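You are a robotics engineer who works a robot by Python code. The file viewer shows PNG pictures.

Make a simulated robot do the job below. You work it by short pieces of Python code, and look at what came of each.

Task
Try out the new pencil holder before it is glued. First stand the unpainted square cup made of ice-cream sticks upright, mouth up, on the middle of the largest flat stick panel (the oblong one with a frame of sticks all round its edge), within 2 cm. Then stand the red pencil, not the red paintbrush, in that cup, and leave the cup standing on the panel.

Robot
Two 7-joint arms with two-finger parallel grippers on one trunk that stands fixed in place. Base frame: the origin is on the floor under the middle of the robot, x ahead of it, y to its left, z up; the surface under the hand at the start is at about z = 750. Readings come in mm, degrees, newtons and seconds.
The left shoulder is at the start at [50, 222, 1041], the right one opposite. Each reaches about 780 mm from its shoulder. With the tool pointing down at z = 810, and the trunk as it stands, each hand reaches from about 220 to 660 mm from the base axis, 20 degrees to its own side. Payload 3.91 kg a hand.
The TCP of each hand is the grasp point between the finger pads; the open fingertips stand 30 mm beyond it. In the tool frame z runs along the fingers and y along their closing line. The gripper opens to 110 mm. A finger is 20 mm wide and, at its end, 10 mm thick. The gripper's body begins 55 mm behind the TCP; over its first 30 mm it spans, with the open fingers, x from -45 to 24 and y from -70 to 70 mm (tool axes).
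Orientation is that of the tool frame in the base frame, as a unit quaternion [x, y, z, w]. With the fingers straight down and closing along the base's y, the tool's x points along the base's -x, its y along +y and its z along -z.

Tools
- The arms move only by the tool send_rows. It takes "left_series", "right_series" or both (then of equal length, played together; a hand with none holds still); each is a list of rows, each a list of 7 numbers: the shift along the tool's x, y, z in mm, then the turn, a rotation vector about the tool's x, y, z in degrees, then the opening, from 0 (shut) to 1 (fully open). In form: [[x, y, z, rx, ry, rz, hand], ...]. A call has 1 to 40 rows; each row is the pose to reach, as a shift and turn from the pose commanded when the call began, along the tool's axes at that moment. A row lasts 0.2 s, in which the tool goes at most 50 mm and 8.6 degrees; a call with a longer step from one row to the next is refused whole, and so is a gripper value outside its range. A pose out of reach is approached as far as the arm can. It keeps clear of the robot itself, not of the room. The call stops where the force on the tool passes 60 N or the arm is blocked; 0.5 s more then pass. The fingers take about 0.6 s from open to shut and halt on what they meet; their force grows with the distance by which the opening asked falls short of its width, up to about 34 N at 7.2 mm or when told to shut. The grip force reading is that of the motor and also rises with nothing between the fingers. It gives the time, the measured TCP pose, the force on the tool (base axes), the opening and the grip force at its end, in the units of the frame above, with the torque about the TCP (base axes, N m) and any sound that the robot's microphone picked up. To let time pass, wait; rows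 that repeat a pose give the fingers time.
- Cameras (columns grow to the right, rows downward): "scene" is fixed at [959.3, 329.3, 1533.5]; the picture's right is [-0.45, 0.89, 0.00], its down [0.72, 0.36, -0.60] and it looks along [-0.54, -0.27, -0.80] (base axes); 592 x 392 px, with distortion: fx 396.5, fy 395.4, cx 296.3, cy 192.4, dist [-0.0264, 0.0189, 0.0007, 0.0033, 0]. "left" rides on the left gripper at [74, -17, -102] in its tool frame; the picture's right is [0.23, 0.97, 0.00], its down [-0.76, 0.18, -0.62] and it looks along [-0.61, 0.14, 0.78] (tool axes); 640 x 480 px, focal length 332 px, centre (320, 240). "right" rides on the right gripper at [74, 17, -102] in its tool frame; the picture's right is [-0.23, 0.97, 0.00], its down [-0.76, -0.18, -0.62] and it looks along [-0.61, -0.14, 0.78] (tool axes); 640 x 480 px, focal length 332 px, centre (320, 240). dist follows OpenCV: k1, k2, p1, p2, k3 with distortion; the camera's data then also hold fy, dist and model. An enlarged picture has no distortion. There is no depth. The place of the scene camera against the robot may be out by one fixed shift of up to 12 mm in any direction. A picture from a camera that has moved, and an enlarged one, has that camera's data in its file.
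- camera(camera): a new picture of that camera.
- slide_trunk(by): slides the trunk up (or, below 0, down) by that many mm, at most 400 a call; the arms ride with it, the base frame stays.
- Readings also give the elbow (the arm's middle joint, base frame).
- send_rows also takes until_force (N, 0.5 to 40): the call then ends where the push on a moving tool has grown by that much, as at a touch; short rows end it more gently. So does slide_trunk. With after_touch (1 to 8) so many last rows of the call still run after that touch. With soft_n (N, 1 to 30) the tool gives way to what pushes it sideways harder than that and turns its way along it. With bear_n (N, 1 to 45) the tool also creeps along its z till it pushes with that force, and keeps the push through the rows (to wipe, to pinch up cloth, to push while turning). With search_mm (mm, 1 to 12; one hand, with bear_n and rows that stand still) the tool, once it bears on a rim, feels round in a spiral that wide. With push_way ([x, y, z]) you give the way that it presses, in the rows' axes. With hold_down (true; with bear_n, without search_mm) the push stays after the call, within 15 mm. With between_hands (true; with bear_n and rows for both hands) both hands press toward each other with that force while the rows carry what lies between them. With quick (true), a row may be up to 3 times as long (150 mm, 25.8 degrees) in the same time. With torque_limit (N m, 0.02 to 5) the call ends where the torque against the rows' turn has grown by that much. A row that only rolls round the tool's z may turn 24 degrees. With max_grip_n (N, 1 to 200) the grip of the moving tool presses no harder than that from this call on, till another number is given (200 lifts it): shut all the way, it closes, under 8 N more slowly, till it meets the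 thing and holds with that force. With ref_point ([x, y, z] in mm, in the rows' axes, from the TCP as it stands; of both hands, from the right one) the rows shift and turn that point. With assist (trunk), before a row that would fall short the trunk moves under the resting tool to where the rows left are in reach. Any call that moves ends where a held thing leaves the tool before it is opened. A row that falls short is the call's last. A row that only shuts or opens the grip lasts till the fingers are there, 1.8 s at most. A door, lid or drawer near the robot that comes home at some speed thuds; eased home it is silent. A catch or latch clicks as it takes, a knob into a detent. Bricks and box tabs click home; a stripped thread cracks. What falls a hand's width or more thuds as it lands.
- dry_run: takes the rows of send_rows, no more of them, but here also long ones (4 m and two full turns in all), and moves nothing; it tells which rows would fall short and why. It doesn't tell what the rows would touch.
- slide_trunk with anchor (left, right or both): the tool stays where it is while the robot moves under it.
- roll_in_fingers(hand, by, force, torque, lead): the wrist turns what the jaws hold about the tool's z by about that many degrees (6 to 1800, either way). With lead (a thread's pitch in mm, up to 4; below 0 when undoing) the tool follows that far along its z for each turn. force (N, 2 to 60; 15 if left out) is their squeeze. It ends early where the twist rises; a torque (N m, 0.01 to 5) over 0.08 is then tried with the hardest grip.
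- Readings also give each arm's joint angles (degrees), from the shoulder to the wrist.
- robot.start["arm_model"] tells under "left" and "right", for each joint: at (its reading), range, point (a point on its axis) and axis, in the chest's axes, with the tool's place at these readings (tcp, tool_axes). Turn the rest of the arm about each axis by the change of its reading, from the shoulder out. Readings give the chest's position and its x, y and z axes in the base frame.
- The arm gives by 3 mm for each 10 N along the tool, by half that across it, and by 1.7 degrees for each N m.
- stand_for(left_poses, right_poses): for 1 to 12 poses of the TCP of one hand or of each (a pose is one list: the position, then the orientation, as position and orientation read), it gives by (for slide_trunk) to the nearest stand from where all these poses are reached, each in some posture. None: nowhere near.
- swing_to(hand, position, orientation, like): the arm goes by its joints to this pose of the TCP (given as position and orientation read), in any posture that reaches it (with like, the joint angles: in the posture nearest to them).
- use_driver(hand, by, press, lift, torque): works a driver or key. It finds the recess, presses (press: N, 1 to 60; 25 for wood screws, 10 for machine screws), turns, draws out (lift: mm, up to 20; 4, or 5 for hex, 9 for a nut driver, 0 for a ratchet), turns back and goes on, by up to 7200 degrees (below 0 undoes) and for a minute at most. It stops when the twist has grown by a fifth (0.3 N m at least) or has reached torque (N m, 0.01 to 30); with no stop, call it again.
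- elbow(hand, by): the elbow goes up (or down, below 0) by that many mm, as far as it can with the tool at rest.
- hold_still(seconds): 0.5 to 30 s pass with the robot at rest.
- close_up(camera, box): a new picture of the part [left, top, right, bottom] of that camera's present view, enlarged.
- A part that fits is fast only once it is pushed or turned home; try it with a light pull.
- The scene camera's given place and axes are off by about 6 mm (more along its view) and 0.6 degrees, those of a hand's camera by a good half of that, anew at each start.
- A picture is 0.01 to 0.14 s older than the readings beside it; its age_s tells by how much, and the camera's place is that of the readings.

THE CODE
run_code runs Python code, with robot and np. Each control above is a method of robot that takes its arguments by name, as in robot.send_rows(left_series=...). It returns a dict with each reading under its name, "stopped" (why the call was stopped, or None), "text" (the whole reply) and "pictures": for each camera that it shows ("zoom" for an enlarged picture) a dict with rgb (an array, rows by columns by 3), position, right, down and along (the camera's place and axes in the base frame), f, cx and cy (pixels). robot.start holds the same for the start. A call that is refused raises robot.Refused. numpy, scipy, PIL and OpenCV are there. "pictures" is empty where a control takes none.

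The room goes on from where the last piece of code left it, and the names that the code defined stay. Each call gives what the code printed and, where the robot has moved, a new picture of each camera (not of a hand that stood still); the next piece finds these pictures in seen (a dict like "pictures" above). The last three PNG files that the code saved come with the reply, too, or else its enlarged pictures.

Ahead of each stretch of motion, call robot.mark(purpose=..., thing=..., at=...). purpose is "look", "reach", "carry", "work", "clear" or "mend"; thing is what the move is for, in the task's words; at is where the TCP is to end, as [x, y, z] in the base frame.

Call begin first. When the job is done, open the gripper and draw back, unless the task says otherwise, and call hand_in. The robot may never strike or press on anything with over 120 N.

Request:
begin()

```text
The code runs in /workdir/runs/start0.
clock: 0.0
left_position: [371.0, 300.8, 998.7]
left_orientation: [0.0, 1.0, 0.0, -0.001]
left_wrist_force: [0.5, -0.2, 0.1]
left_wrist_torque: [-0.03, 0.03, 0.02]
left_width: 110.0
left_gripper_force: 0.0
left_joint angles: [-21.3, 124.5, 34.0, 111.8, 122.6, -85.6, 37.1]
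left_elbow: [131.7, 459.3, 1201.4]
right_position: [461.2, -102.6, 1007.9]
right_orientation: [0.001, 1.0, 0.0, 0.0]
right_wrist_force: [-0.5, 0.2, 0.4]
right_wrist_torque: [0.0, 0.02, -0.02]
right_width: 110.1
right_gripper_force: 0.1
right_joint angles: [104.1, 26.5, -80.1, 86.0, -78.1, 106.8, -117.6]
right_elbow: [316.6, -335.8, 1110.7]
trunk travel left (down, up): [-283.0, 199.0]
chest position: [1.4, 0.9, 1041.2]
chest axes: [[1.0, -0.0002, 0.0], [0.0002, 1.0, 0.0], [0.0, 0.0, 1.0]]
at 0 s; pictures: scene, right, left
```

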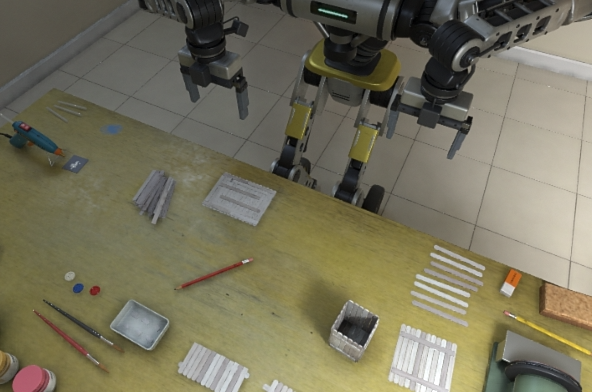

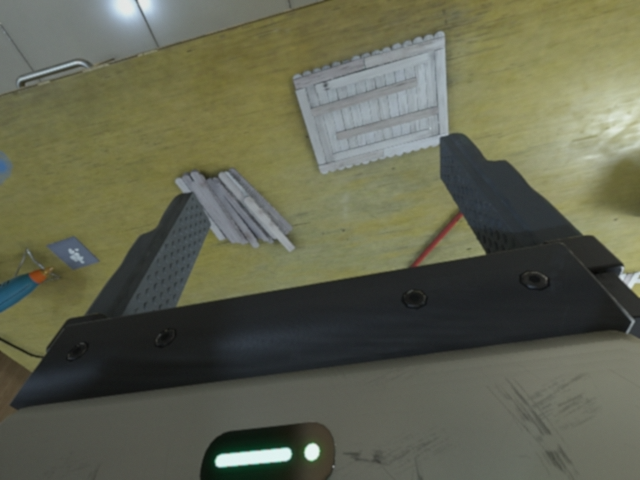

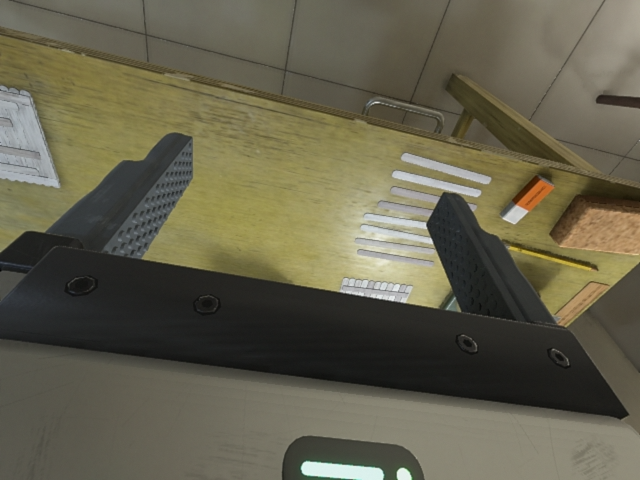

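```python
from PIL import Image
import cv2
print(robot.start.keys())
for k,v in robot.start['pictures'].items():
    print(k,{a:b for a,b in v.items() if a!='rgb'})
def cu(cam,box,name):
    r=robot.close_up(camera=cam,box=box)
    p=r['pictures']['zoom']
    Image.fromarray(p['rgb']).save(name+'.png')
    print(name,p['rgb'].shape,{a:b for a,b in p.items() if a!='rgb'})
    return p
zc=cu('scene',[305,285,415,375],'zc')
zp=cu('scene',[185,155,295,245],'zp')
zq=cu('scene',[160,230,270,320],'zq')
```

```text
dict_keys(['stopped', 'text', 'clock', 'left_position', 'left_orientation', 'left_wrist_force', 'left_wrist_torque', 'left_width', 'left_gripper_force', 'left_joint angles', 'left_elbow', 'right_position', 'right_orientation', 'right_wrist_force', 'right_wrist_torque', 'right_width', 'right_gripper_force', 'right_joint angles', 'right_elbow', 'trunk travel left (down, up)', 'chest position', 'chest axes', 'pictures', 'arm_model'])
scene {'position': array([ 959.3,  329.3, 1533.5]), 'right': array([-0.4472,  0.8944,  0.    ]), 'down': array([ 0.7153,  0.3577, -0.6003]), 'along': array([-0.5369, -0.2685, -0.7998]), 'f': 396.5, 'cx': 296.3, 'cy': 192.4, 'fy': 395.4, 'dist': array([-0.0264,  0.0189,  0.0007,  0.0033,  0.    ]), 'model': 'radial', 'age_s': 0.073}
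right {'position': array([ 388. ,  -85.2, 1110.1]), 'right': array([0.2262, 0.9741, 0.0017]), 'down': array([ 0.7612, -0.1779,  0.6236]), 'along': array([ 0.6078, -0.1397, -0.7817]), 'f': 332.3, 'cx': 320.0, 'cy': 240.0, 'age_s': 0.043}
left {'position': array([ 294.8,  283.2, 1102. ]), 'right': array([-0.2271,  0.9739, -0.0015]), 'down': array([0.7609, 0.1784, 0.6237]), 'along': array([ 0.6078,  0.1405, -0.7817]), 'f': 332.3, 'cx': 320.0, 'cy': 240.0, 'age_s': 0.05}
zc (393, 592, 3) {'position': array([ 959.3,  329.3, 1533.5]), 'right': array([-0.4472,  0.8944,  0.    ]), 'down': array([ 0.7153,  0.3577, -0.6003]), 'along': array([-0.5369, -0.2685, -0.7998]), 'f': 1712.9, 'cx': 21.2, 'cy': -401.3, 'age_s': 0.073}
zp (393, 592, 3) {'position': array([ 959.3,  329.3, 1533.5]), 'right': array([-0.4472,  0.8944,  0.    ]), 'down': array([ 0.7153,  0.3577, -0.6003]), 'along': array([-0.5369, -0.2685, -0.7998]), 'f': 1717.6, 'cx': 541.1, 'cy': 163.3, 'age_s': 0.073}
zq (393, 592, 3) {'position': array([ 959.3,  329.3, 1533.5]), 'right': array([-0.4472,  0.8944,  0.    ]), 'down': array([ 0.7153,  0.3577, -0.6003]), 'along': array([-0.5369, -0.2685, -0.7998]), 'f': 1709.7, 'cx': 649.2, 'cy': -162.7, 'age_s': 0.073}
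at 0 s; pictures: zc.png, zp.png, zq.png
```

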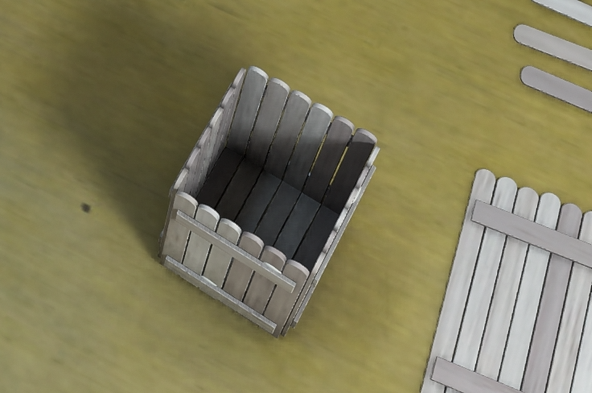

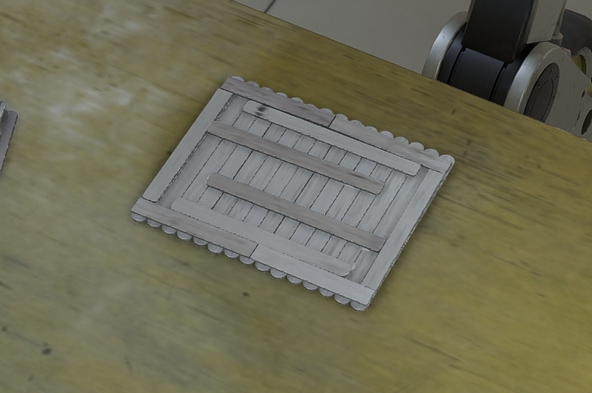

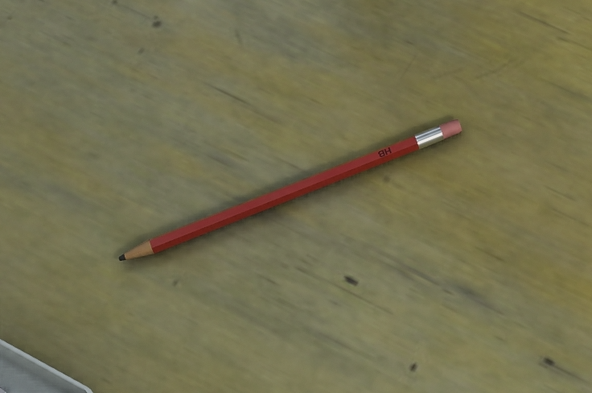

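```python
def ray(p,u,v):
    if 'dist' in p and p.get('dist') is not None:
        K=np.array([[p['f'],0,p['cx']],[0,p.get('fy',p['f']),p['cy']],[0,0,1]])
        x,y=cv2.undistortPoints(np.array([[[u,v]]],float),K,np.array(p['dist']))[0,0]
    else:
        x=(u-p['cx'])/p['f'];y=(v-p['cy'])/p.get('fy',p['f'])
    d=np.array(p['along'])+x*np.array(p['right'])+y*np.array(p['down'])
    return np.array(p['position'],float),d/np.linalg.norm(d)
def onz(p,u,v,z):
    o,d=ray(p,u,v); return o+d*(z-o[2])/d[2]
def proj(p,P):
    q=np.array(P,float)-p['position']; z=q@p['along']
    return np.array([p['cx']+p['f']*(q@p['right'])/z,p['cy']+p.get('fy',p['f'])*(q@p['down'])/z])
def tri(*obs):
    A=np.zeros((3,3));b=np.zeros(3);R=[]
    for p,u,v in obs:
        o,d=ray(p,u,v);M=np.eye(3)-np.outer(d,d);A+=M;b+=M@o;R.append((M,o))
    X=np.linalg.solve(A,b)
    return X,[round(float(np.linalg.norm(M@(X-o))),1) for M,o in R]
np.set_printoptions(precision=1,suppress=True)
S=robot.start['pictures']
print('panel',[onz(zp,*q,754) for q in [(228,77),(455,158),(364,310),(131,216)]])
print('panel R',[onz(S['right'],*q,754) for q in [(292,75),(444,31),(448,141),(321,174)]])
for a,b in zip([(228,77),(455,158),(364,310),(131,216)],[(292,75),(444,31),(448,141),(321,174)]):
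    print(tri((zp,*a),(S['right'],*b)))
print('pencil',[onz(zq,*q,754) for q in [(119,259),(462,126)]])
print('cup bottom',[onz(zc,*q,750) for q in [(160,262),(283,338)]])
for z in (820,830,840,850):
    print(z,[onz(zc,*q,z) for q in [(245,67),(381,140),(311,272),(172,190)]])
za=cu('scene',[370,300,480,392],'za')
zb=cu('scene',[160,310,310,392],'zb')
zr=cu('right',[270,20,470,190],'zr')
```

```text
panel [array([ 461.7, -126. ,  754. ]), array([454.6,  22.1, 754. ]), array([565.7,  26.9, 754. ]), array([ 570.4, -119.5,  754. ])]
panel R [array([ 456.8, -128.7,  754. ]), array([452.8,  16.7, 754. ]), array([560.4,  21.1, 754. ]), array([ 567.8, -125.1,  754. ])]
(array([ 457.9, -129.4,  748.1]), [0.0, 0.0])
(array([452.7,  19.2, 749.4]), [1.5, 1.5])
(array([563. ,  23.7, 747.6]), [0.9, 0.9])
(array([ 568.9, -123.8,  749.9]), [1.9, 1.9])
pencil [array([776.9, -47. , 754. ]), array([641.7,  64.6, 754. ])]
cup bottom [array([734.5, 285.6, 750. ]), array([739.9, 346. , 750. ])]
820 [array([663.4, 289.4, 820. ]), array([667.4, 352.7, 820. ]), array([731. , 345.4, 820. ]), array([726. , 282.3, 820. ])]
830 [array([667.5, 290. , 830. ]), array([671.5, 352.3, 830. ]), array([734.2, 345.2, 830. ]), array([729.2, 283. , 830. ])]
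840 [array([671.7, 290.6, 840. ]), array([675.6, 352. , 840. ]), array([737.4, 345. , 840. ]), array([732.5, 283.7, 840. ])]
850 [array([675.8, 291.1, 850. ]), array([679.7, 351.7, 850. ]), array([740.6, 344.8, 850. ]), array([735.8, 284.3, 850. ])]
za (393, 592, 3) {'position': array([ 959.3,  329.3, 1533.5]), 'right': array([-0.4,  0.9,  0. ]), 'down': array([ 0.7,  0.4, -0.6]), 'along': array([-0.5, -0.3, -0.8]), 'f': 1674.2, 'cx': -247.8, 'cy': -456.0, 'age_s': 0.073}
zb (393, 592, 3) {'position': array([ 959.3,  329.3, 1533.5]), 'right': array([-0.4,  0.9,  0. ]), 'down': array([ 0.7,  0.4, -0.6]), 'along': array([-0.5, -0.3, -0.8]), 'f': 1548.0, 'cx': 538.9, 'cy': -406.1, 'age_s': 0.073}
zr (480, 640, 3) {'position': array([ 388. ,  -85.2, 1110.1]), 'right': array([0.2, 1. , 0. ]), 'down': array([ 0.8, -0.2,  0.6]), 'along': array([ 0.6, -0.1, -0.8]), 'f': 938.3, 'cx': 178.8, 'cy': 621.2, 'age_s': 0.043}
at 0 s; pictures: za.png, zb.png, zr.png
```

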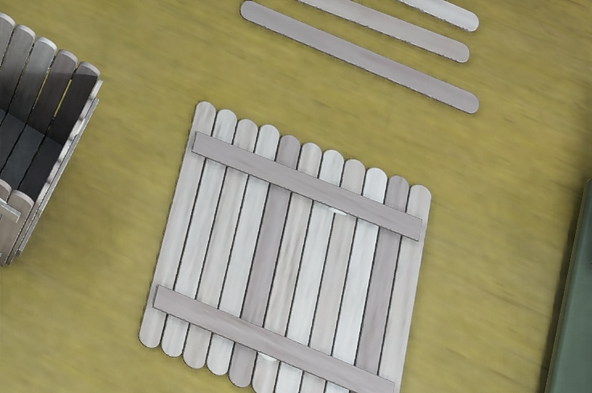

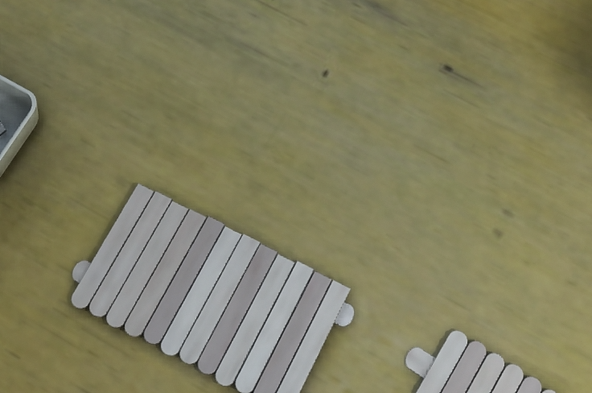

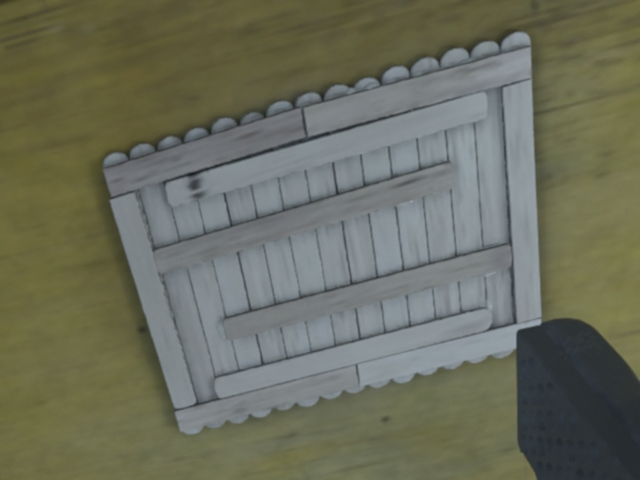

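```python
np.set_printoptions(precision=3,suppress=True)
import pprint
pprint.pprint(robot.start['arm_model'],width=160)
z1=cu('scene',[380,40,500,170],'z1')
z2=cu('scene',[160,10,280,130],'z2')
z3=cu('scene',[320,295,390,370],'z3')
```

```text
{'left': {'at': [-21.26, 124.48, 34.03, 111.84, 122.61, -85.6, 37.08],
          'axis': [[0.0, -1.0, 0.0],
                   [0.9319, 0.0, -0.3627],
                   [-0.2053, -0.8244, -0.5275],
                   [0.2738, 0.4691, -0.8396],
                   [-0.7958, 0.6007, 0.0762],
                   [-0.6025, -0.7981, -0.0006],
                   [-0.0008, -0.0001, 1.0]],
          'point': [[50.0, 157.8, 0.0],
                    [50.0, 222.2, 0.0],
                    [68.3, 295.8, 47.1],
                    [129.9, 461.2, 159.6],
                    [214.0, 418.8, 163.3],
                    [369.9, 301.2, 148.4],
                    [369.9, 301.2, 93.4]],
          'range': [[-66.0, 170.0], [-23.0, 147.0], [-147.0, 147.0], [2.0, 144.0], [-164.0, 164.0], [-115.0, 115.0], [-172.0, 172.0]],
          'slides': [False, False, False, False, False, False, False],
          'tcp': [370.0, 301.2, -41.6],
          'tool_axes': [[-1.0, -0.0006, -0.0008], [-0.0006, 1.0, 0.0001], [0.0008, 0.0001, -1.0]]},
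 'right': {'at': [104.07, 26.49, -80.06, 86.02, -78.05, 106.79, -117.59],
           'axis': [[0.0, -1.0, 0.0],
                    [0.2432, 0.0, -0.97],
                    [0.8681, -0.446, 0.2176],
                    [-0.3142, -0.1545, 0.9367],
                    [0.4435, 0.8485, 0.2887],
                    [-0.8863, 0.4632, 0.0001],
                    [-0.0001, -0.0001, -1.0]],
           'point': [[50.0, -157.8, 0.0],
                     [50.0, -222.2, 0.0],
                     [127.5, -262.1, 19.4],
                     [316.0, -337.4, 70.3],
                     [373.7, -269.3, 100.8],
                     [460.6, -103.1, 157.4],
                     [460.6, -103.1, 102.4]],
           'range': [[-66.0, 170.0], [-23.0, 147.0], [-147.0, 147.0], [2.0, 144.0], [-164.0, 164.0], [-115.0, 115.0], [-172.0, 172.0]],
           'slides': [False, False, False, False, False, False, False],
           'tcp': [460.5, -103.1, -32.6],
           'tool_axes': [[-1.0, 0.0001, 0.0001], [0.0001, 1.0, -0.0001], [-0.0001, -0.0001, -1.0]]}}
z1 (393, 592, 3) {'position': array([ 959.3,  329.3, 1533.5]), 'right': array([-0.447,  0.894,  0.   ]), 'down': array([ 0.715,  0.358, -0.6  ]), 'along': array([-0.537, -0.269, -0.8  ]), 'f': 1186.4, 'cx': -134.6, 'cy': 459.7, 'age_s': 0.073}
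z2 (393, 592, 3) {'position': array([ 959.3,  329.3, 1533.5]), 'right': array([-0.447,  0.894,  0.   ]), 'down': array([ 0.715,  0.358, -0.6  ]), 'along': array([-0.537, -0.269, -0.8  ]), 'f': 1273.4, 'cx': 543.9, 'cy': 593.5, 'age_s': 0.073}
z3 (393, 592, 3) {'position': array([ 959.3,  329.3, 1533.5]), 'right': array([-0.447,  0.894,  0.   ]), 'down': array([ 0.715,  0.358, -0.6  ]), 'along': array([-0.537, -0.269, -0.8  ]), 'f': 2053.9, 'cx': -7.8, 'cy': -533.3, 'age_s': 0.073}
at 0 s; pictures: z1.png, z2.png, z3.png
```

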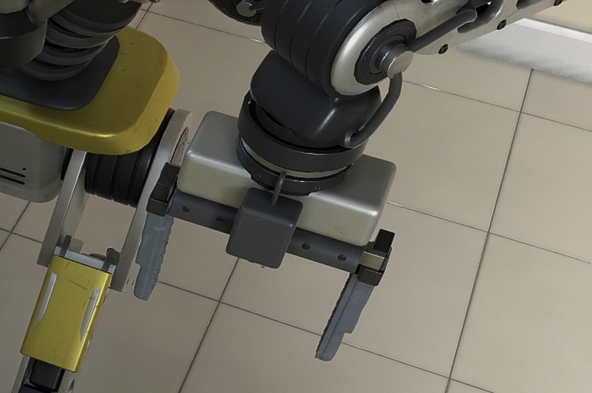

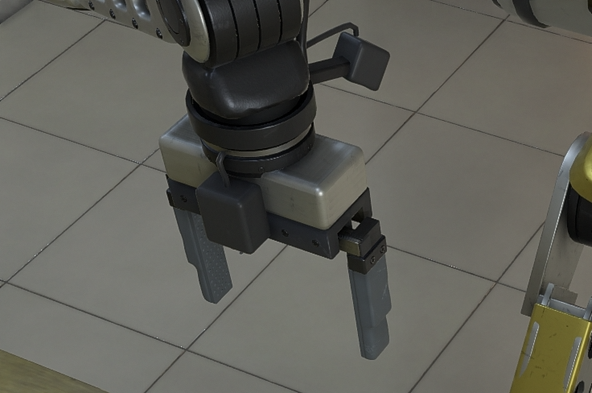

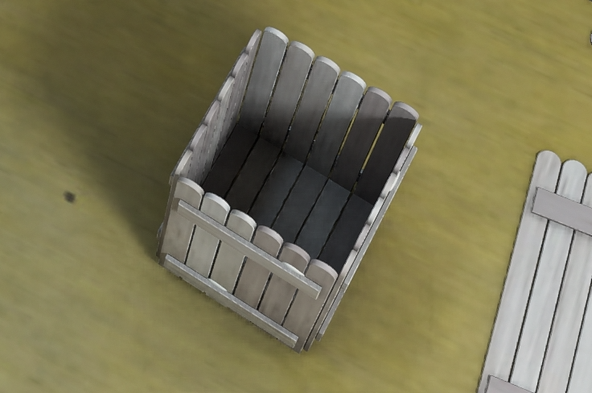

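```python
from scipy.spatial.transform import Rotation as Rot, Slerp
from scipy.optimize import least_squares
np.set_printoptions(precision=1,suppress=True)
back=[(276,28),(302,42),(327,57),(353,72),(378,87),(405,102)]
front=[(189,180),(215,196),(242,212),(268,228),(295,245),(322,262)]
for z in (825,830,835,840,845):
    B=np.array([onz(z3,*q,z) for q in back]);F=np.array([onz(z3,*q,z) for q in front])
    d=B[-1]-B[0];e=F[-1]-F[0]
    print(z,B.mean(0),F.mean(0),np.linalg.norm(d)/5,np.degrees(np.arctan2(-d[0],d[1])),np.degrees(np.arctan2(-e[0],e[1])),np.linalg.norm(B.mean(0)-F.mean(0)))
for z in (747,750): print([onz(z3,*q,z) for q in [(163,266),(302,351)]])
AM=robot.start['arm_model']
chest=np.array(robot.start['chest position'])
def fk(h,q,chest=chest,full=False):
    m=AM[h];R=np.eye(3);t=np.zeros(3);pts=[];axs=[]
    for i in range(7):
        a=np.array(m['axis'][i]);a/=np.linalg.norm(a);p=np.array(m['point'][i])
        pts.append(R@p+t+chest);axs.append(R@a)
        Ri=Rot.from_rotvec(a*np.radians(q[i]-m['at'][i])).as_matrix()
        t=t+R@(p-Ri@p);R=R@Ri
    P=R@np.array(m['tcp'])+t+chest;T=R@np.array(m['tool_axes']).T
    return (P,T,np.array(pts),np.array(axs)) if full else (P,T)
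R0=np.diag([-1.,1,-1])
def ori(head,tilt,roll=0):
    # tool points along heading 'head', 'tilt' from straight down
    return Rot.from_euler('z',head,degrees=True).as_matrix()@Rot.from_euler('y',-tilt,degrees=True).as_matrix()@R0@Rot.from_euler('z',roll,degrees=True).as_matrix()
def ik(h,P,T,q0,chest=chest,w=0.02):
    rg=np.array(AM[h]['range']);q0=np.clip(q0,rg[:,0]+1.1,rg[:,1]-1.1)
    def f(q):
        p,t=fk(h,q,chest)
        return np.r_[p-P,np.degrees(Rot.from_matrix(t@T.T).as_rotvec())*3,w*(q-q0)]
    s=least_squares(f,q0,bounds=(rg[:,0]+1,rg[:,1]-1),max_nfev=60)
    return s.x,np.linalg.norm(s.fun[:6])
def pose(P,T): return [float(x) for x in P]+[float(x) for x in Rot.from_matrix(T).as_quat()]
qL=np.array(robot.start['left_joint angles']);qR=np.array(robot.start['right_joint angles'])
for tilt in (20,30,40,50):
    T=ori(-5,tilt);P=np.array([703,316,815.])
    print(tilt,ik('left',P,T,qL),robot.stand_for(left_poses=[pose(P,T)])['text'])
    for hd in (2,-20,-40,-88):
        print('   ',hd,ik('left',np.array([510,-52,820.]),ori(hd,tilt),qL))
```

```text
825 [665.3 319.8 825. ] [729.  313.4 825. ] 10.128851707367186 -5.483852544190296 -5.7999758629107765 63.99828143329805
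830 [667.4 319.9 830. ] [730.6 313.5 830. ] 10.057370749658167 -5.483852544190296 -5.799975862910726 63.54663512819365
835 [669.4 320.  835. ] [732.2 313.6 835. ] 9.985889791949159 -5.483852544190289 -5.799975862910803 63.09498882308914
840 [671.5 320.  840. ] [733.8 313.7 840. ] 9.914408834240152 -5.483852544190281 -5.799975862910752 62.64334251798487
845 [673.6 320.1 845. ] [735.5 313.8 845. ] 9.842927876531135 -5.483852544190412 -5.799975862910831 62.191696212880146
[array([734.2, 287.5, 747. ]), array([739. , 344.5, 747. ])]
[array([735.1, 287.7, 750. ]), array([739.9, 344.4, 750. ])]
20 (array([-65. , 146. ,  31. ,  68.7, 124. , -28.8,  12.1]), np.float64(76.4189606929374)) by: None
    2 (array([-65. , 146. ,  57. , 114.3,  77.2, -35.6,  85.7]), np.float64(145.93060091777053))
    -20 (array([-65. , 146. ,  55.8, 113.5,  79.7, -31.2,  63.1]), np.float64(135.2922604309823))
    -40 (array([-65. , 146. ,  54.9, 112.3,  86. , -27.8,  39.5]), np.float64(128.63767958193088))
    -88 (array([-65. , 146. ,  54. , 108.5, 111.5, -26.4, -26.7]), np.float64(129.35450445417567))
30 (array([-65. , 146. ,  29. ,  70.7, 119.5, -20.7,  17. ]), np.float64(63.0418263904249)) by: None
    2 (array([-65. , 146. ,  56.2, 116.6,  64.4, -35.8,  93.8]), np.float64(144.03129256009927))
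    -20 (array([-65. , 146. ,  54.5, 115.4,  65.8, -29. ,  73.4]), np.float64(128.26043301862745))
    -40 (array([-65. , 146. ,  53.3, 113.6,  73.6, -23.2,  49.4]), np.float64(118.20372908813124))
    -88 (array([-65. , 146. ,  51.9, 108. , 120.6, -20.7, -34.6]), np.float64(119.276342404175))
40 (array([-65. , 146. ,  26.8,  73. , 106.7, -12.1,  30.2]), np.float64(53.33910008127634)) by: -100.0
    2 (array([-65. , 146. ,  55. , 118.8,  51.7, -36.8, 101.6]), np.float64(144.5271424477469))
    -20 (array([-65. , 146. ,  52.9, 117.3,  50.1, -28. ,  85.4]), np.float64(124.11297672600618))
    -40 (array([-65. , 146. ,  51.3, 114.9,  56. , -19.5,  64.5]), np.float64(110.84922404194069))
    -88 (array([-65. , 146. ,  49.6, 107.7, 136. , -15.5, -49. ]), np.float64(112.25085293784012))
50 (array([-65. , 146. ,  24.3,  75.7,  51. ,  -6.2,  86.2]), np.float64(48.61267079695983)) by: -100.0
    2 (array([-65. , 146. ,  53.6, 120.8,  39.5, -38.5, 108.6]), np.float64(147.38959479113893))
    -20 (array([-65. , 146. ,  51.1, 118.9,  33.7, -28.3,  97.8]), np.float64(123.09975612145176))
    -40 (array([-65. , 146. ,  49.1, 116.2,  32.6, -17.7,  85.3]), np.float64(107.0962404738396))
    -88 (array([-65. , 146. ,  47.2, 107.5, 162.8, -12.1, -74.9]), np.float64(108.76943359776743))
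at 0 s; pictures: scene
```

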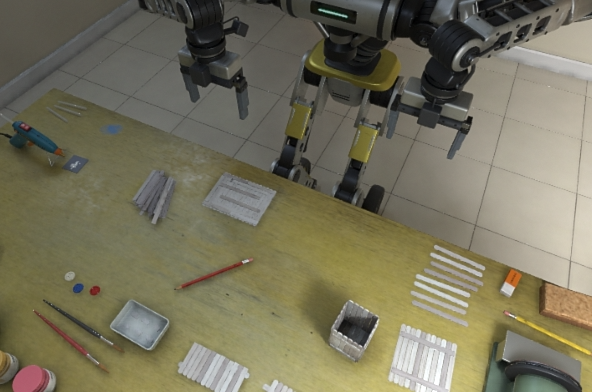

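```python
rng=np.random.default_rng(0)
def ikall(h,P,T,chest=chest,n=25):
    rg=np.array(AM[h]['range']);out=[]
    for i in range(n):
        q0=rg[:,0]+rng.random(7)*(rg[:,1]-rg[:,0])
        q,e=ik(h,P,T,q0,chest,w=0.005)
        if e<1: out.append(q)
    return out
P=np.array([703,316,815.]);T=ori(-5.6,45)
for q in sorted(ikall('left',P,T),key=lambda q:np.abs(q-qL).max()): print(q,fk('left',q,full=True)[2][3])
cur={h:(np.array(robot.start[h+'_position']),Rot.from_quat(robot.start[h+'_orientation']).as_matrix()) for h in ('left','right')}
def row(P0,T0,P,T,g):
    return [float(x) for x in np.r_[T0.T@(np.array(P)-P0),np.degrees(Rot.from_matrix(T0.T@T).as_rotvec()),g]]
P0,T0=cur['left']
r=robot.dry_run(left_series=[row(P0,T0,[620,324,900],T,1),row(P0,T0,P,T,1),row(P0,T0,[690,316,880],T,1),row(P0,T0,[510,-52,880],ori(2,45),1),row(P0,T0,[510,-52,820],ori(2,45),1)])
print(r['text']);print(r.keys())
```

```text
[ 61.7  33.  -47.9  55.6  50.4 -51.3   8.2] [284.6 372.7 930.6]
[ 60.4  32.  -44.4  55.6  48.3 -52.4   6.9] [284.4 368.7 925.1]
[ 58.8  30.5 -39.7  55.6  45.5 -54.    5.1] [284.3 363.  918.1]
[ 52.7  19.2 -12.7  55.6  27.8 -61.7  -7.1] [288.  317.  885.7]
[ 52.2   9.6   6.3  55.6  13.9 -65.2 -17.5] [295.1 274.9 877.2]
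[102.8  -3.8 146.   55.7  96.3  30.3 102.1] [ 345.4  214.6 1091. ]
[100.   -7.4 136.8  55.7 103.8  34.9 103.6] [ 346.4  198.4 1078.1]
[ 74.  -15.3  77.2  55.7 143.1  58.2 124.4] [333.5 163.3 964.9]
[ 101.6   29.9 -142.    55.7  116.1  -16.3   15.5] [ 313.3  360.8 1078.9]
[ 99.4  -7.9 135.3  55.6 -75.1 -35.7 -76. ] [ 346.5  196.1 1075.7]
[102.8  -3.8 146.   55.6 -83.7 -30.3 -77.8] [ 345.4  214.6 1091. ]
[  94.    35.6 -121.3   55.7  -86.4   24.8 -158.1] [ 303.5  382.4 1048.5]
[  92.9   36.2 -118.5   55.7  -88.6   25.9 -158. ] [ 302.3  384.4 1044.1]
[  89.4   37.4 -110.6   55.7  -94.2   29.1 -158.1] [ 299.2  388.9 1031.7]
[  84.    38.5  -98.7   55.7 -101.6   33.6 -159.3] [ 295.   392.9 1012.7]
[  68.    36.6  -63.8   55.7 -120.8   45.9 -166.8] [286.3 385.9 955.8]
[  62.6   33.7  -50.4   55.7 -128.2   50.5 -171. ] [284.7 375.2 934.4]
[  62.6   33.7  -50.4   55.7 -128.2   50.5 -171. ] [284.7 375.2 934.4]
[  52.    13.2   -0.6   55.7 -160.9   64.2  166.4] [292.1 290.8 878.5]
[  52.    11.7    2.2   55.7 -163.    64.7  164.9] [293.2 284.4 877.7]
left hand would fall short: row 2, 3, 4, 5 (row 2: joint 1, 2 at its end (1 is at the shoulder); short by 46.0 mm and 0.0 degrees; another posture of the arm reaches the last pose; with assist the robot looks for a place from which the rows are in reach)
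dict_keys(['stopped', 'text', 'left hand would fall short', 'pictures'])
at 0 s; pictures: scene
```

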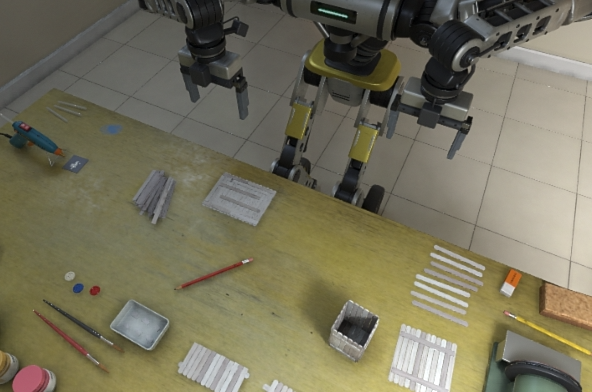

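```python
Tc=ori(-5.6,45);Gc=np.array([701,315,820.]);Pre=Gc-115*Tc[:,2]
sols=ikall('left',Pre,Tc,n=60)
res=[]
for q in sols:
    path=[fk('left',qL+(q-qL)*s) for s in np.linspace(0,1,31)]
    Ps=np.array([p for p,t in path])
    L=np.linalg.norm(np.diff(Ps,axis=0),axis=1).sum()
    A=sum(np.degrees(Rot.from_matrix(path[i][1].T@path[i+1][1]).magnitude()) for i in range(30))
    res.append((L,A,Ps[:,2].min(),q,fk('left',q,full=True)[2][3]))
res.sort(key=lambda r:r[0]+2*r[1])
print(Pre,np.linalg.norm(Pre-P0))
for r in res[:14]: print(np.array(r[:3]),r[3],r[4])
```

```text
[620.1 322.9 901.3] 268.34610318330147
[269.4  46.2 901.3] [-65.  127.5  52.1  87.9  77.5 -34.2  40.6] [ 232.2  449.6 1111.9]
[269.8  48.8 901.3] [-51.1 139.5  25.5  87.9  90.  -18.6  44.4] [ 243.2  410.  1172.5]
[269.4  49.2 901.3] [-48.  146.   16.1  87.9  99.6 -11.4  42.1] [ 250.   384.9 1194. ]
[269.4  49.2 901.3] [-48.  146.   16.1  87.9  99.6 -11.4  42.1] [ 250.   384.9 1194. ]
[269.4  49.2 901.3] [-48.  146.   16.1  87.9  99.6 -11.4  42.1] [ 250.   384.9 1194. ]
[486.6  62.5 881. ] [ 53.8  45.7 -34.6  87.9  48.4 -71.1  17.6] [235.4 428.  926.7]
[504.   58.4 880.1] [ 46.1  32.5 -14.2  87.9  36.  -81.1   6.3] [247.6 378.9 879.3]
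[483.2  71.2 876.1] [ 72.9  55.8 -66.5  87.9  60.3 -57.9  28.1] [228.3 458.8 995.1]
[511.8  57.8 879.7] [ 45.1  28.3  -9.   87.9  32.  -83.6   2.6] [252.1 361.2 869. ]
[513.2  57.7 879.6] [ 45.   27.5  -8.2  87.9  31.3 -84.    1.9] [252.8 358.2 867.5]
[483.9  73.5 873.7] [ 78.1  56.8 -74.1  87.9  62.6 -55.1  29.9] [ 227.8  461.6 1009.8]
[484.9  76.9 869.6] [ 85.5  57.6 -84.6  87.9  65.4 -51.4  32.2] [ 227.5  463.6 1029.1]
[524.5  57.3 879.2] [ 44.4  22.3  -2.3  87.9  26.2 -86.6  -2.9] [258.7 335.1 858.3]
[487.9  85.2 857.3] [ 101.4   56.7 -107.2   87.9   71.3  -43.1   36.7] [ 228.6  461.2 1070.7]
at 0 s; pictures: none, as the robot has not moved
```

```python
def showswing(q):
    for s in np.linspace(0,1,11):
        p,t,pts,_=fk('left',qL+(q-qL)*s,full=True)
        e=fk('left',q)[0];d=(e-P0)/np.linalg.norm(e-P0);w=p-P0
        print(round(s,1),p,pts[3],pts[5],round(np.linalg.norm(w-d*(w@d))))
showswing(np.array([72.9,55.8,-66.5,87.9,60.3,-57.9,28.1]))
zl=cu('scene',[440,250,592,392],'zl')
print([onz(S['scene'],*q,z) for q,z in [((495,343),750),((507,331),800),((507,331),850),((540,370),900),((545,282),770)]])
```

```text
0.0 [371.5 302.3 999.4] [ 131.4  462.  1200.8] [ 371.6  302.2 1189.4] 2
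0.1 [ 386.6  358.2 1002. ] [  99.2  483.  1179.5] [ 361.3  362.6 1190.2] 57
0.2 [396.4 407.6 994.4] [  75.5  499.7 1150.2] [ 350.   414.9 1178.5] 104
0.3 [406.  445.8 976.8] [  62.4  511.7 1115.8] [ 342.7  455.3 1155.7] 141
0.4 [419.9 469.5 951.9] [  60.8  518.8 1079.6] [ 343.4  481.4 1125.4] 165
0.5 [441.  477.2 924.4] [  70.8  520.7 1045.2] [ 354.   491.4 1092.7] 174
0.6 [469.9 468.8 899.6] [  91.2  517.6 1015.9] [ 374.2  485.3 1062.9] 166
0.7 [505.2 446.2 882.3] [120.1 509.6 994.5] [ 401.4  464.  1040.5] 144
0.8 [544.1 412.1 875.9] [154.8 496.9 983.3] [ 431.9  429.9 1028.2] 107
0.9 [583.4 369.9 882.1] [191.9 479.8 983.4] [ 461.4  386.1 1026.8] 58
1.0 [620.  323.3 901. ] [228.2 458.9 995.1] [ 486.3  336.2 1035.5] 0
zl (393, 592, 3) {'position': array([ 959.3,  329.3, 1533.5]), 'right': array([-0.4,  0.9,  0. ]), 'down': array([ 0.7,  0.4, -0.6]), 'along': array([-0.5, -0.3, -0.8]), 'f': 1087.1, 'cx': -253.8, 'cy': -158.5, 'age_s': 0.073}
[array([587.8, 570.5, 750. ]), array([579.5, 571. , 800. ]), array([605.4, 554.5, 850. ]), array([669.5, 591.5, 900. ]), array([424.8, 634.7, 770. ])]
at 0 s; pictures: zl.png
```

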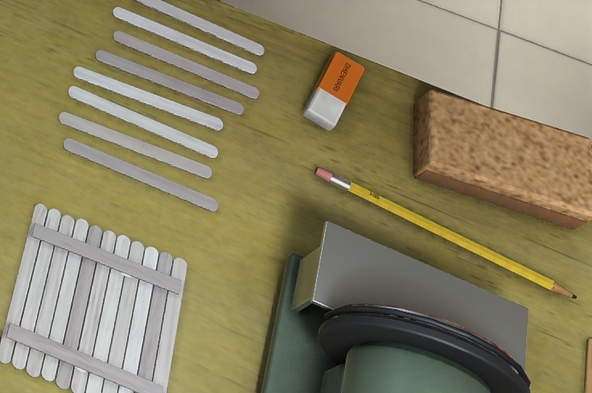

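```python
def simpath(h,q,wps,n=6,chest=chest):
    P,T=fk(h,q,chest)
    for name,P1,T1 in wps:
        P1=np.array(P1,float);rv=Rot.from_matrix(T.T@T1).as_rotvec();em=0
        for s in np.linspace(0,1,n+1)[1:]:
            q,e=ik(h,P+(P1-P)*s,T@Rot.from_rotvec(rv*s).as_matrix(),q,chest);em=max(e,em)
        print(name,q,'err',round(em,1),'elbow',fk(h,q,chest,True)[2][3],'rot',round(np.degrees(np.linalg.norm(rv))))
        P,T=P1,T1
    return q
q1=np.array([72.9,55.8,-66.5,87.9,60.3,-57.9,28.1])
_=simpath('left',q1,[('cup',Gc,Tc),('lift',Gc+[-10,0,50],Tc),('over',[510,-52,870],ori(2,45)),('set',[510,-52,824],ori(2,45)),('back',[455,-54,890],ori(2,45)),
 ('prepen',[610,90,860],ori(-39.5,40)),('pen',[660,49,776],ori(-39.5,40)),('up',[630,50,900],ori(-39.5,35)),('over',[510,-35,1010],ori(75,-50)),('in',[490,-20,900],ori(75,-40))])
```

```text
cup [ 70.4  37.9 -68.7  57.1  61.5 -45.   15.4] err 0.0 elbow [285.9 391.3 965.5] rot 0
lift [ 74.3  41.4 -67.9  63.9  61.8 -51.5  17.9] err 0.0 elbow [280.1 406.1 984.7] rot 0
over [ 72.1   4.1 -78.   93.6  27.2 -96.5  80.5] err 0.0 elbow [336.6 224.8 953.7] rot 8
set [ 68.1   4.6 -81.7  91.8  23.3 -92.1  82.7] err 0.0 elbow [329.1 227.  932.4] rot 0
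back [  72.     3.3  -77.2  104.5   28.  -107.2   85.3] err 0.0 elbow [336.4 220.6 953.3] rot 0
prepen [ 71.   30.8 -67.2  81.7  67.  -60.1   7.5] err 0.0 elbow [304.6 359.7 962.4] rot 42
pen [ 67.5  15.3 -69.5  55.5  66.8 -48.9  -3.9] err 0.0 elbow [323.9 283.5 936. ] rot 0
up [ 79.2  19.7 -67.7  68.9  69.9 -68.4   6.1] err 0.0 elbow [334.2 305.9 995.1] rot 5
over [ 80.   10.9 -49.4  63.9 104.3 -90.2 128.4] err 0.0 elbow [ 344.3  264.5 1002.9] rot 133
in [ 70.5  16.6 -56.7  75.8  95.9 -85.9 128.6] err 0.0 elbow [328.4 292.1 954.5] rot 10
at 0 s; pictures: none, as the robot has not moved
```

```python
last=None
def upd(r):
    global last
    last=r
    for h in ('left','right'):
        if h+'_position' in r: cur[h]=(np.array(r[h+'_position']),Rot.from_quat(r[h+'_orientation']).as_matrix())
    print(r['text'])
robot.mark(purpose='reach',thing='square cup made of ice-cream sticks',at=[float(x) for x in Gc])
pp=pose(Pre,Tc)
r=robot.swing_to(hand='left',position=pp[:3],orientation=pp[3:],like=[78.1,56.8,-74.1,87.9,62.6,-55.1,29.9]);upd(r)
```

```text
clock: 3.8
left_position: [620.4, 323.0, 902.3]
left_orientation: [0.046, 0.923, -0.018, 0.381]
left_wrist_force: [-0.2, -0.5, -0.6]
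left_wrist_torque: [0.0, -0.01, 0.01]
left_width: 110.0
left_gripper_force: 0.1
left_joint angles: [76.3, 56.2, -71.1, 87.3, 62.0, -56.3, 28.6]
left_elbow: [224.6, 458.2, 1006.5]
right_position: [461.2, -102.7, 1007.9]
right_orientation: [0.001, 1.0, 0.0, 0.0]
right_wrist_force: [-0.2, 0.4, -0.4]
right_wrist_torque: [0.01, 0.03, -0.01]
right_width: 110.1
right_gripper_force: 0.1
right_joint angles: [104.1, 26.5, -80.1, 86.0, -78.0, 106.8, -117.6]
right_elbow: [316.6, -335.8, 1110.7]
trunk travel left (down, up): [-283.0, 199.0]
chest position: [1.4, 0.9, 1041.0]
chest axes: [[1.0, 0.0, 0.0], [0.0, 1.0, 0.0], [0.0, 0.0, 1.0]]
at 4 s; pictures: scene, left
```

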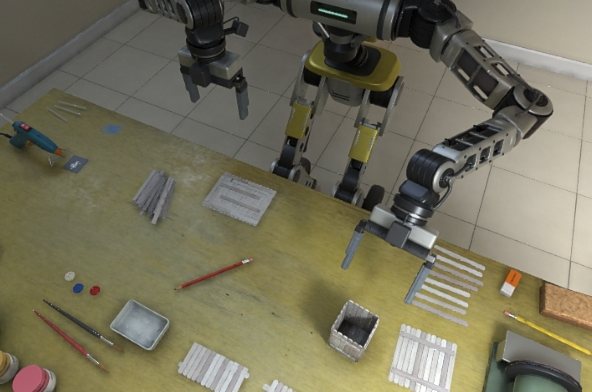

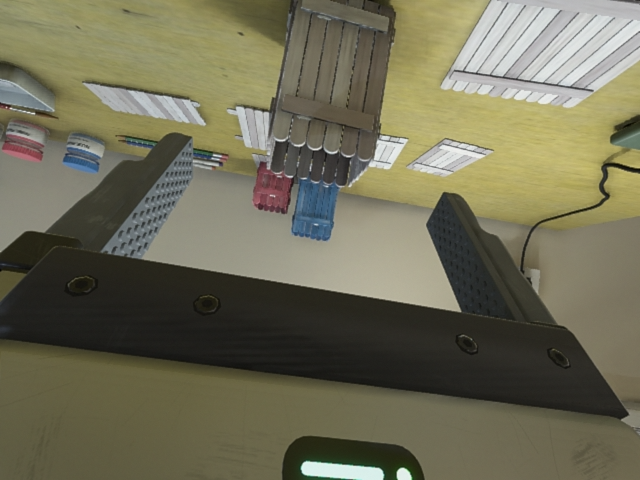

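```python
L1=seen['left']
l1=cu('left',[200,0,470,200],'l1')
l2=cu('left',[360,100,520,200],'l2')
l3=cu('left',[60,60,290,200],'l3')
```

```text
l1 (480, 640, 3) {'position': array([494.4, 316.8, 922. ]), 'right': array([-0.1,  1. , -0.2]), 'down': array([0.1, 0.2, 1. ]), 'along': array([ 1. ,  0. , -0.1]), 'f': 787.7, 'cx': 284.4, 'cy': 568.9, 'age_s': 0.036}
l2 (480, 640, 3) {'position': array([494.4, 316.8, 922. ]), 'right': array([-0.1,  1. , -0.2]), 'down': array([0.1, 0.2, 1. ]), 'along': array([ 1. ,  0. , -0.1]), 'f': 1329.2, 'cx': -160.0, 'cy': 600.0, 'age_s': 0.036}
l3 (480, 640, 3) {'position': array([494.4, 316.8, 922. ]), 'right': array([-0.1,  1. , -0.2]), 'down': array([0.1, 0.2, 1. ]), 'along': array([ 1. ,  0. , -0.1]), 'f': 924.7, 'cx': 723.5, 'cy': 546.1, 'age_s': 0.036}
at 4 s; pictures: l1.png, l2.png, l3.png
```

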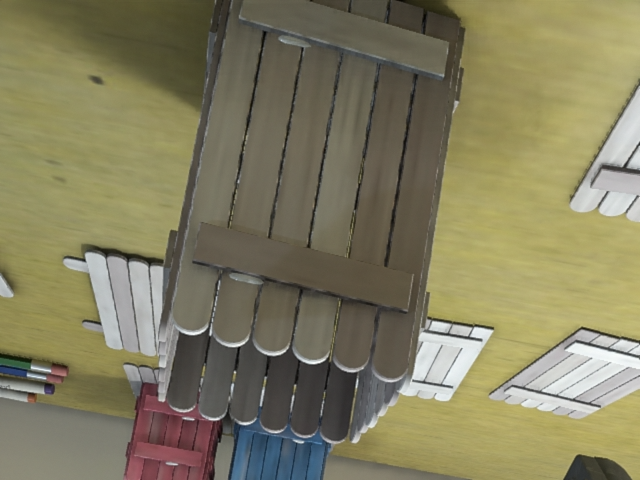

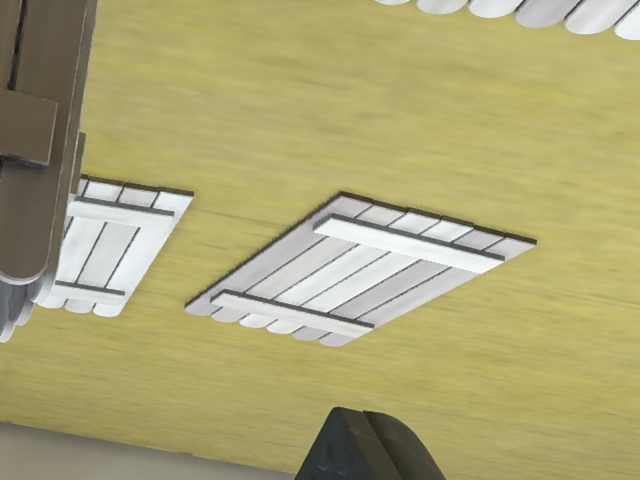

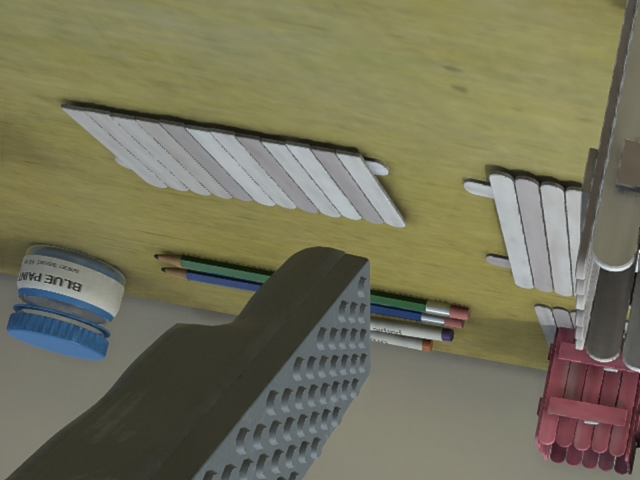

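```python
lb=[(190,333),(230,344),(270,354),(310,362),(350,371),(390,381)]
lf=[(180,411),(212,419),(243,424),(273,432),(304,437),(333,443)]
for a,b in zip(back,lb): print(tri((z3,*a),(l1,*b)))
for a,b in zip(front,lf): print(tri((z3,*a),(l1,*b)))
print('spot',tri((z3,69,197),(l1,96,79)))
print('panel corner',tri((zb,137,183),(l3,63,104)),tri((zb,350,288),(l3,360,153)))
print('spots',tri((zb,447,68),(l3,459,88)),tri((zb,325,73),(l3,300,47)))
# batten on near wall
for q in [(203,223),(193,263),(414,274),(408,310)]:
    o,d=ray(l1,*q);n=np.array([np.cos(np.radians(5.6)),-np.sin(np.radians(5.6)),0]);print(o+d*((np.array([665,318,0])-o)@n)/(d@n))
```

```text
(array([672.5, 294.8, 848.1]), [0.9, 0.9])
(array([673.4, 304.6, 848.7]), [1.1, 1.1])
(array([674.7, 314.2, 848.8]), [1.1, 1.1])
(array([675.6, 324. , 848.7]), [1.1, 1.1])
(array([676.8, 333.7, 848.7]), [0.9, 0.9])
(array([677.7, 343.7, 849. ]), [0.8, 0.8])
(array([734. , 288.4, 848.2]), [1.1, 1.1])
(array([735.1, 298.3, 848.6]), [0.9, 0.9])
(array([735.9, 308.2, 848.2]), [1.0, 1.0])
(array([737. , 317.8, 848.7]), [0.9, 0.9])
(array([738. , 327.8, 848.3]), [0.8, 0.8])
(array([739.2, 337.4, 848.3]), [0.9, 0.9])
spot (array([727.1, 244.5, 748.4]), [1.2, 1.2])
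panel corner (array([846.1,  51.5, 749.9]), [0.1, 0.1]) (array([840.6, 169.3, 750.3]), [0.8, 0.8])
spots (array([743.9, 199.7, 778.9]), [32.8, 32.8]) (array([771.2, 139.9, 759.1]), [31.7, 31.7])
[662.6 293.5 826.2]
[662.5 293.  836. ]
[667.5 343.3 826.3]
[667.5 343.2 835.3]
at 4 s; pictures: none, as the robot has not moved
```

```python
def ease(n):
    s=np.arange(1,n+1)/n
    return 0.5-0.5*np.cos(np.pi*s)
def line(h,P1,T1,g,n,g0=None,start=None):
    P0,T0=cur[h];Pa,Ta=start if start is not None else (P0,T0)
    rv=Rot.from_matrix(Ta.T@T1).as_rotvec()
    return [row(P0,T0,Pa+(np.array(P1)-Pa)*s,Ta@Rot.from_rotvec(rv*s).as_matrix(),g if g0 is None else g0+(g-g0)*s) for s in ease(n)]
Gc=np.array([705.5,316,826.5]);Tc=ori(-5.9,45)
rows=line('left',Gc,Tc,1,7)
r=robot.send_rows(left_series=rows);upd(r)
```

```text
clock: 5.6
left_position: [704.9, 316.9, 825.1]
left_orientation: [0.046, 0.922, -0.02, 0.385]
left_wrist_force: [0.4, -0.9, 0.3]
left_wrist_torque: [0.04, -0.04, -0.01]
left_width: 110.0
left_gripper_force: 0.0
left_joint angles: [72.5, 37.3, -71.1, 54.7, 64.5, -44.0, 13.9]
left_elbow: [287.0, 387.6, 972.4]
right_position: [461.2, -102.6, 1007.9]
right_orientation: [0.001, 1.0, 0.0, 0.0]
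right_wrist_force: [-0.3, 0.4, 0.5]
right_wrist_torque: [-0.01, -0.01, 0.0]
right_width: 110.1
right_gripper_force: 0.1
right_joint angles: [104.1, 26.5, -80.1, 86.0, -78.0, 106.8, -117.6]
right_elbow: [316.6, -335.8, 1110.7]
left joints allow a turn about the tool's z of: [190.0, -170.0]
trunk travel left (down, up): [-283.0, 199.0]
chest position: [1.4, 0.9, 1041.0]
chest axes: [[1.0, 0.0, 0.0], [0.0, 1.0, 0.0], [0.0, 0.0, 1.0]]
at 6 s; pictures: scene, left
```

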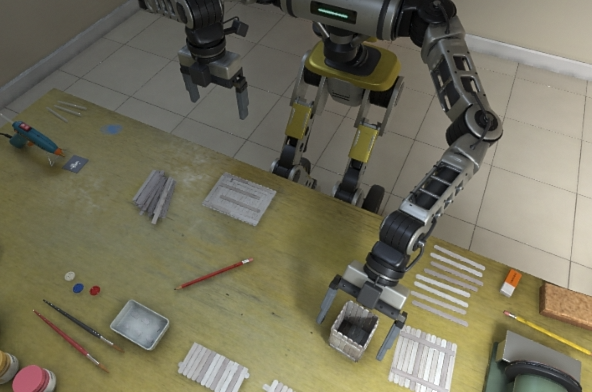

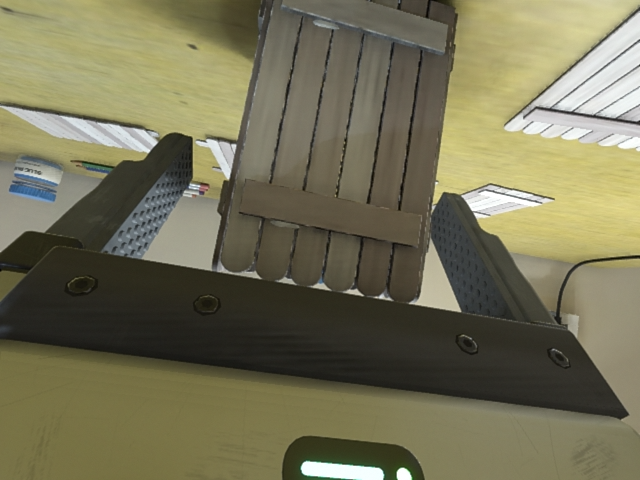

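```python
L2=seen['left']
lb2=[(236,273),(271,279),(305,285),(339,291),(372,297),(404,303)]
pts=[]
for a,b in zip(lb,lb2):
    X,e=tri((l1,*a),(L2,*b));pts.append(X);print(X,e)
Pm,Tm=cur['left']
off=Tm.T@(np.mean(pts,0)-Pm);print('near rim in tool',off)
print('spot',tri((l1,96,79),(L2,192,46)))
if abs(off[1])<3:
    r=robot.send_rows(left_series=[[0,0,0,0,0,0,0]],max_grip_n=12);upd(r)
```

```text
[674.2 293.7 847.5] [0.1, 0.1]
[676.3 303.4 847.5] [0.2, 0.2]
[677.5 313.3 847.7] [0.2, 0.2]
[677.5 323.3 847.8] [0.4, 0.4]
[678.  333.3 848. ] [0.4, 0.4]
[679.1 343.5 848.2] [0.4, 0.4]
near rim in tool [  3.4  -1.3 -35.7]
spot (array([729.5, 242.5, 746.6]), [0.1, 0.1])
clock: 8.8
left_position: [706.4, 316.1, 826.3]
left_orientation: [0.045, 0.921, -0.021, 0.386]
left_wrist_force: [-0.3, 0.7, 0.1]
left_mean force: [0.06, -0.02, -0.09]
left_wrist_torque: [-0.01, -0.02, 0.03]
left_width: 67.0
left_gripper_force: 10.4
left_joint angles: [72.5, 37.4, -71.0, 54.8, 64.5, -44.0, 13.8]
left_elbow: [287.8, 385.8, 973.3]
right_position: [461.2, -102.6, 1007.9]
right_orientation: [0.001, 1.0, 0.0, 0.0]
right_wrist_force: [0.8, 0.1, 0.1]
right_mean force: [-0.11, 0.04, 0.13]
right_wrist_torque: [0.0, 0.02, 0.0]
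right_width: 110.1
right_gripper_force: 0.0
right_joint angles: [104.1, 26.5, -80.1, 86.0, -78.0, 106.8, -117.6]
right_elbow: [316.6, -335.8, 1110.7]
left joints allow a turn about the tool's z of: [190.0, -170.0]
trunk travel left (down, up): [-283.0, 199.0]
chest position: [1.4, 0.9, 1041.0]
chest axes: [[1.0, 0.0, 0.0], [0.0, 1.0, 0.0], [0.0, 0.0, 1.0]]
at 9 s; pictures: scene, left
```

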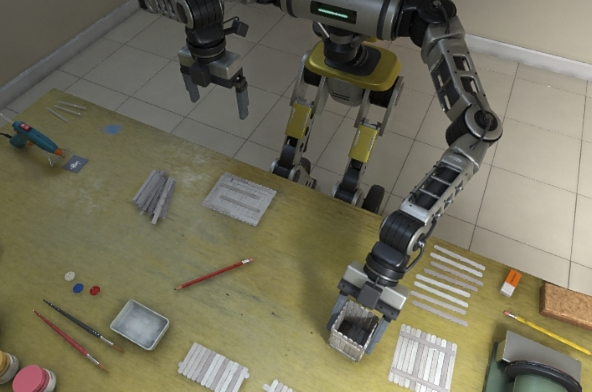

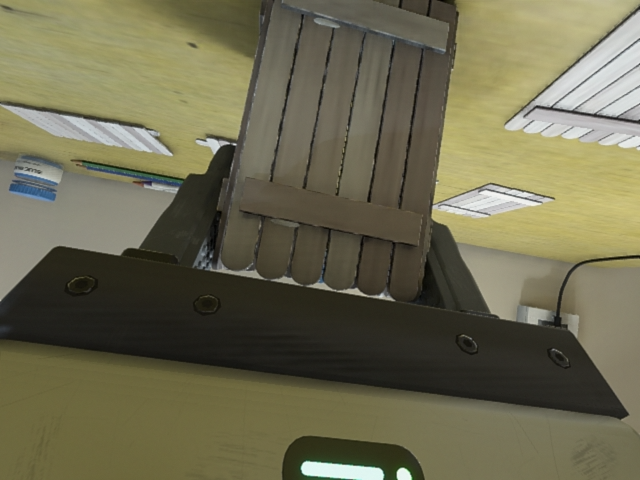

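```python
from math import comb
def bez(ctrl,s):
    n=len(ctrl)-1
    return sum(comb(n,i)*s**i*(1-s)**(n-i)*np.array(c,float) for i,c in enumerate(ctrl))
def sm(x):
    x=np.clip(x,0,1);return x*x*(3-2*x)
def curve(h,ctrl,T1,n,g=lambda s:0,rs=lambda s:s):
    P0,T0=cur[h];ctrl=[P0]+list(ctrl)
    ss=np.linspace(0,1,400);Ps=np.array([bez(ctrl,s) for s in ss]);L=np.r_[0,np.cumsum(np.linalg.norm(np.diff(Ps,axis=0),axis=1))]
    rv=Rot.from_matrix(T0.T@T1).as_rotvec()
    return [row(P0,T0,bez(ctrl,np.interp(s*L[-1],L,ss)),T0@Rot.from_rotvec(rv*rs(s)).as_matrix(),g(s)) for s in ease(n)]
def chk(rows):
    a=np.array([[0]*7]+rows,float)
    d=np.linalg.norm(np.diff(a[:,:3],axis=0),axis=1).max()
    R=Rot.from_rotvec(np.radians(a[:,3:6]));t=np.degrees((R[:-1].inv()*R[1:]).magnitude()).max()
    print('max step',round(d,1),round(t,1))
Pg,Tg=cur['left'];L3=seen['left']
Rz=lambda a:Rot.from_euler('z',a,degrees=True).as_matrix()
Tp=Rz(8.3)@Tg;Pp=np.array([510.6,-52.5,Pg[2]+4+12])
rows=curve('left',[Pg+[0,0,75],Pp+[0,0,60],Pp],Tp,16)
rr=line('right',cur['right'][0]+[-15,-175,0],cur['right'][1],1,9);rr+= [rr[-1]]*7
chk(rows);chk(rr)
d=robot.dry_run(left_series=rows,right_series=rr);print(d['text'])
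```

```text
max step 43.8 0.8
max step 30.5 0.0
every row is in reach
at 9 s; pictures: scene
```

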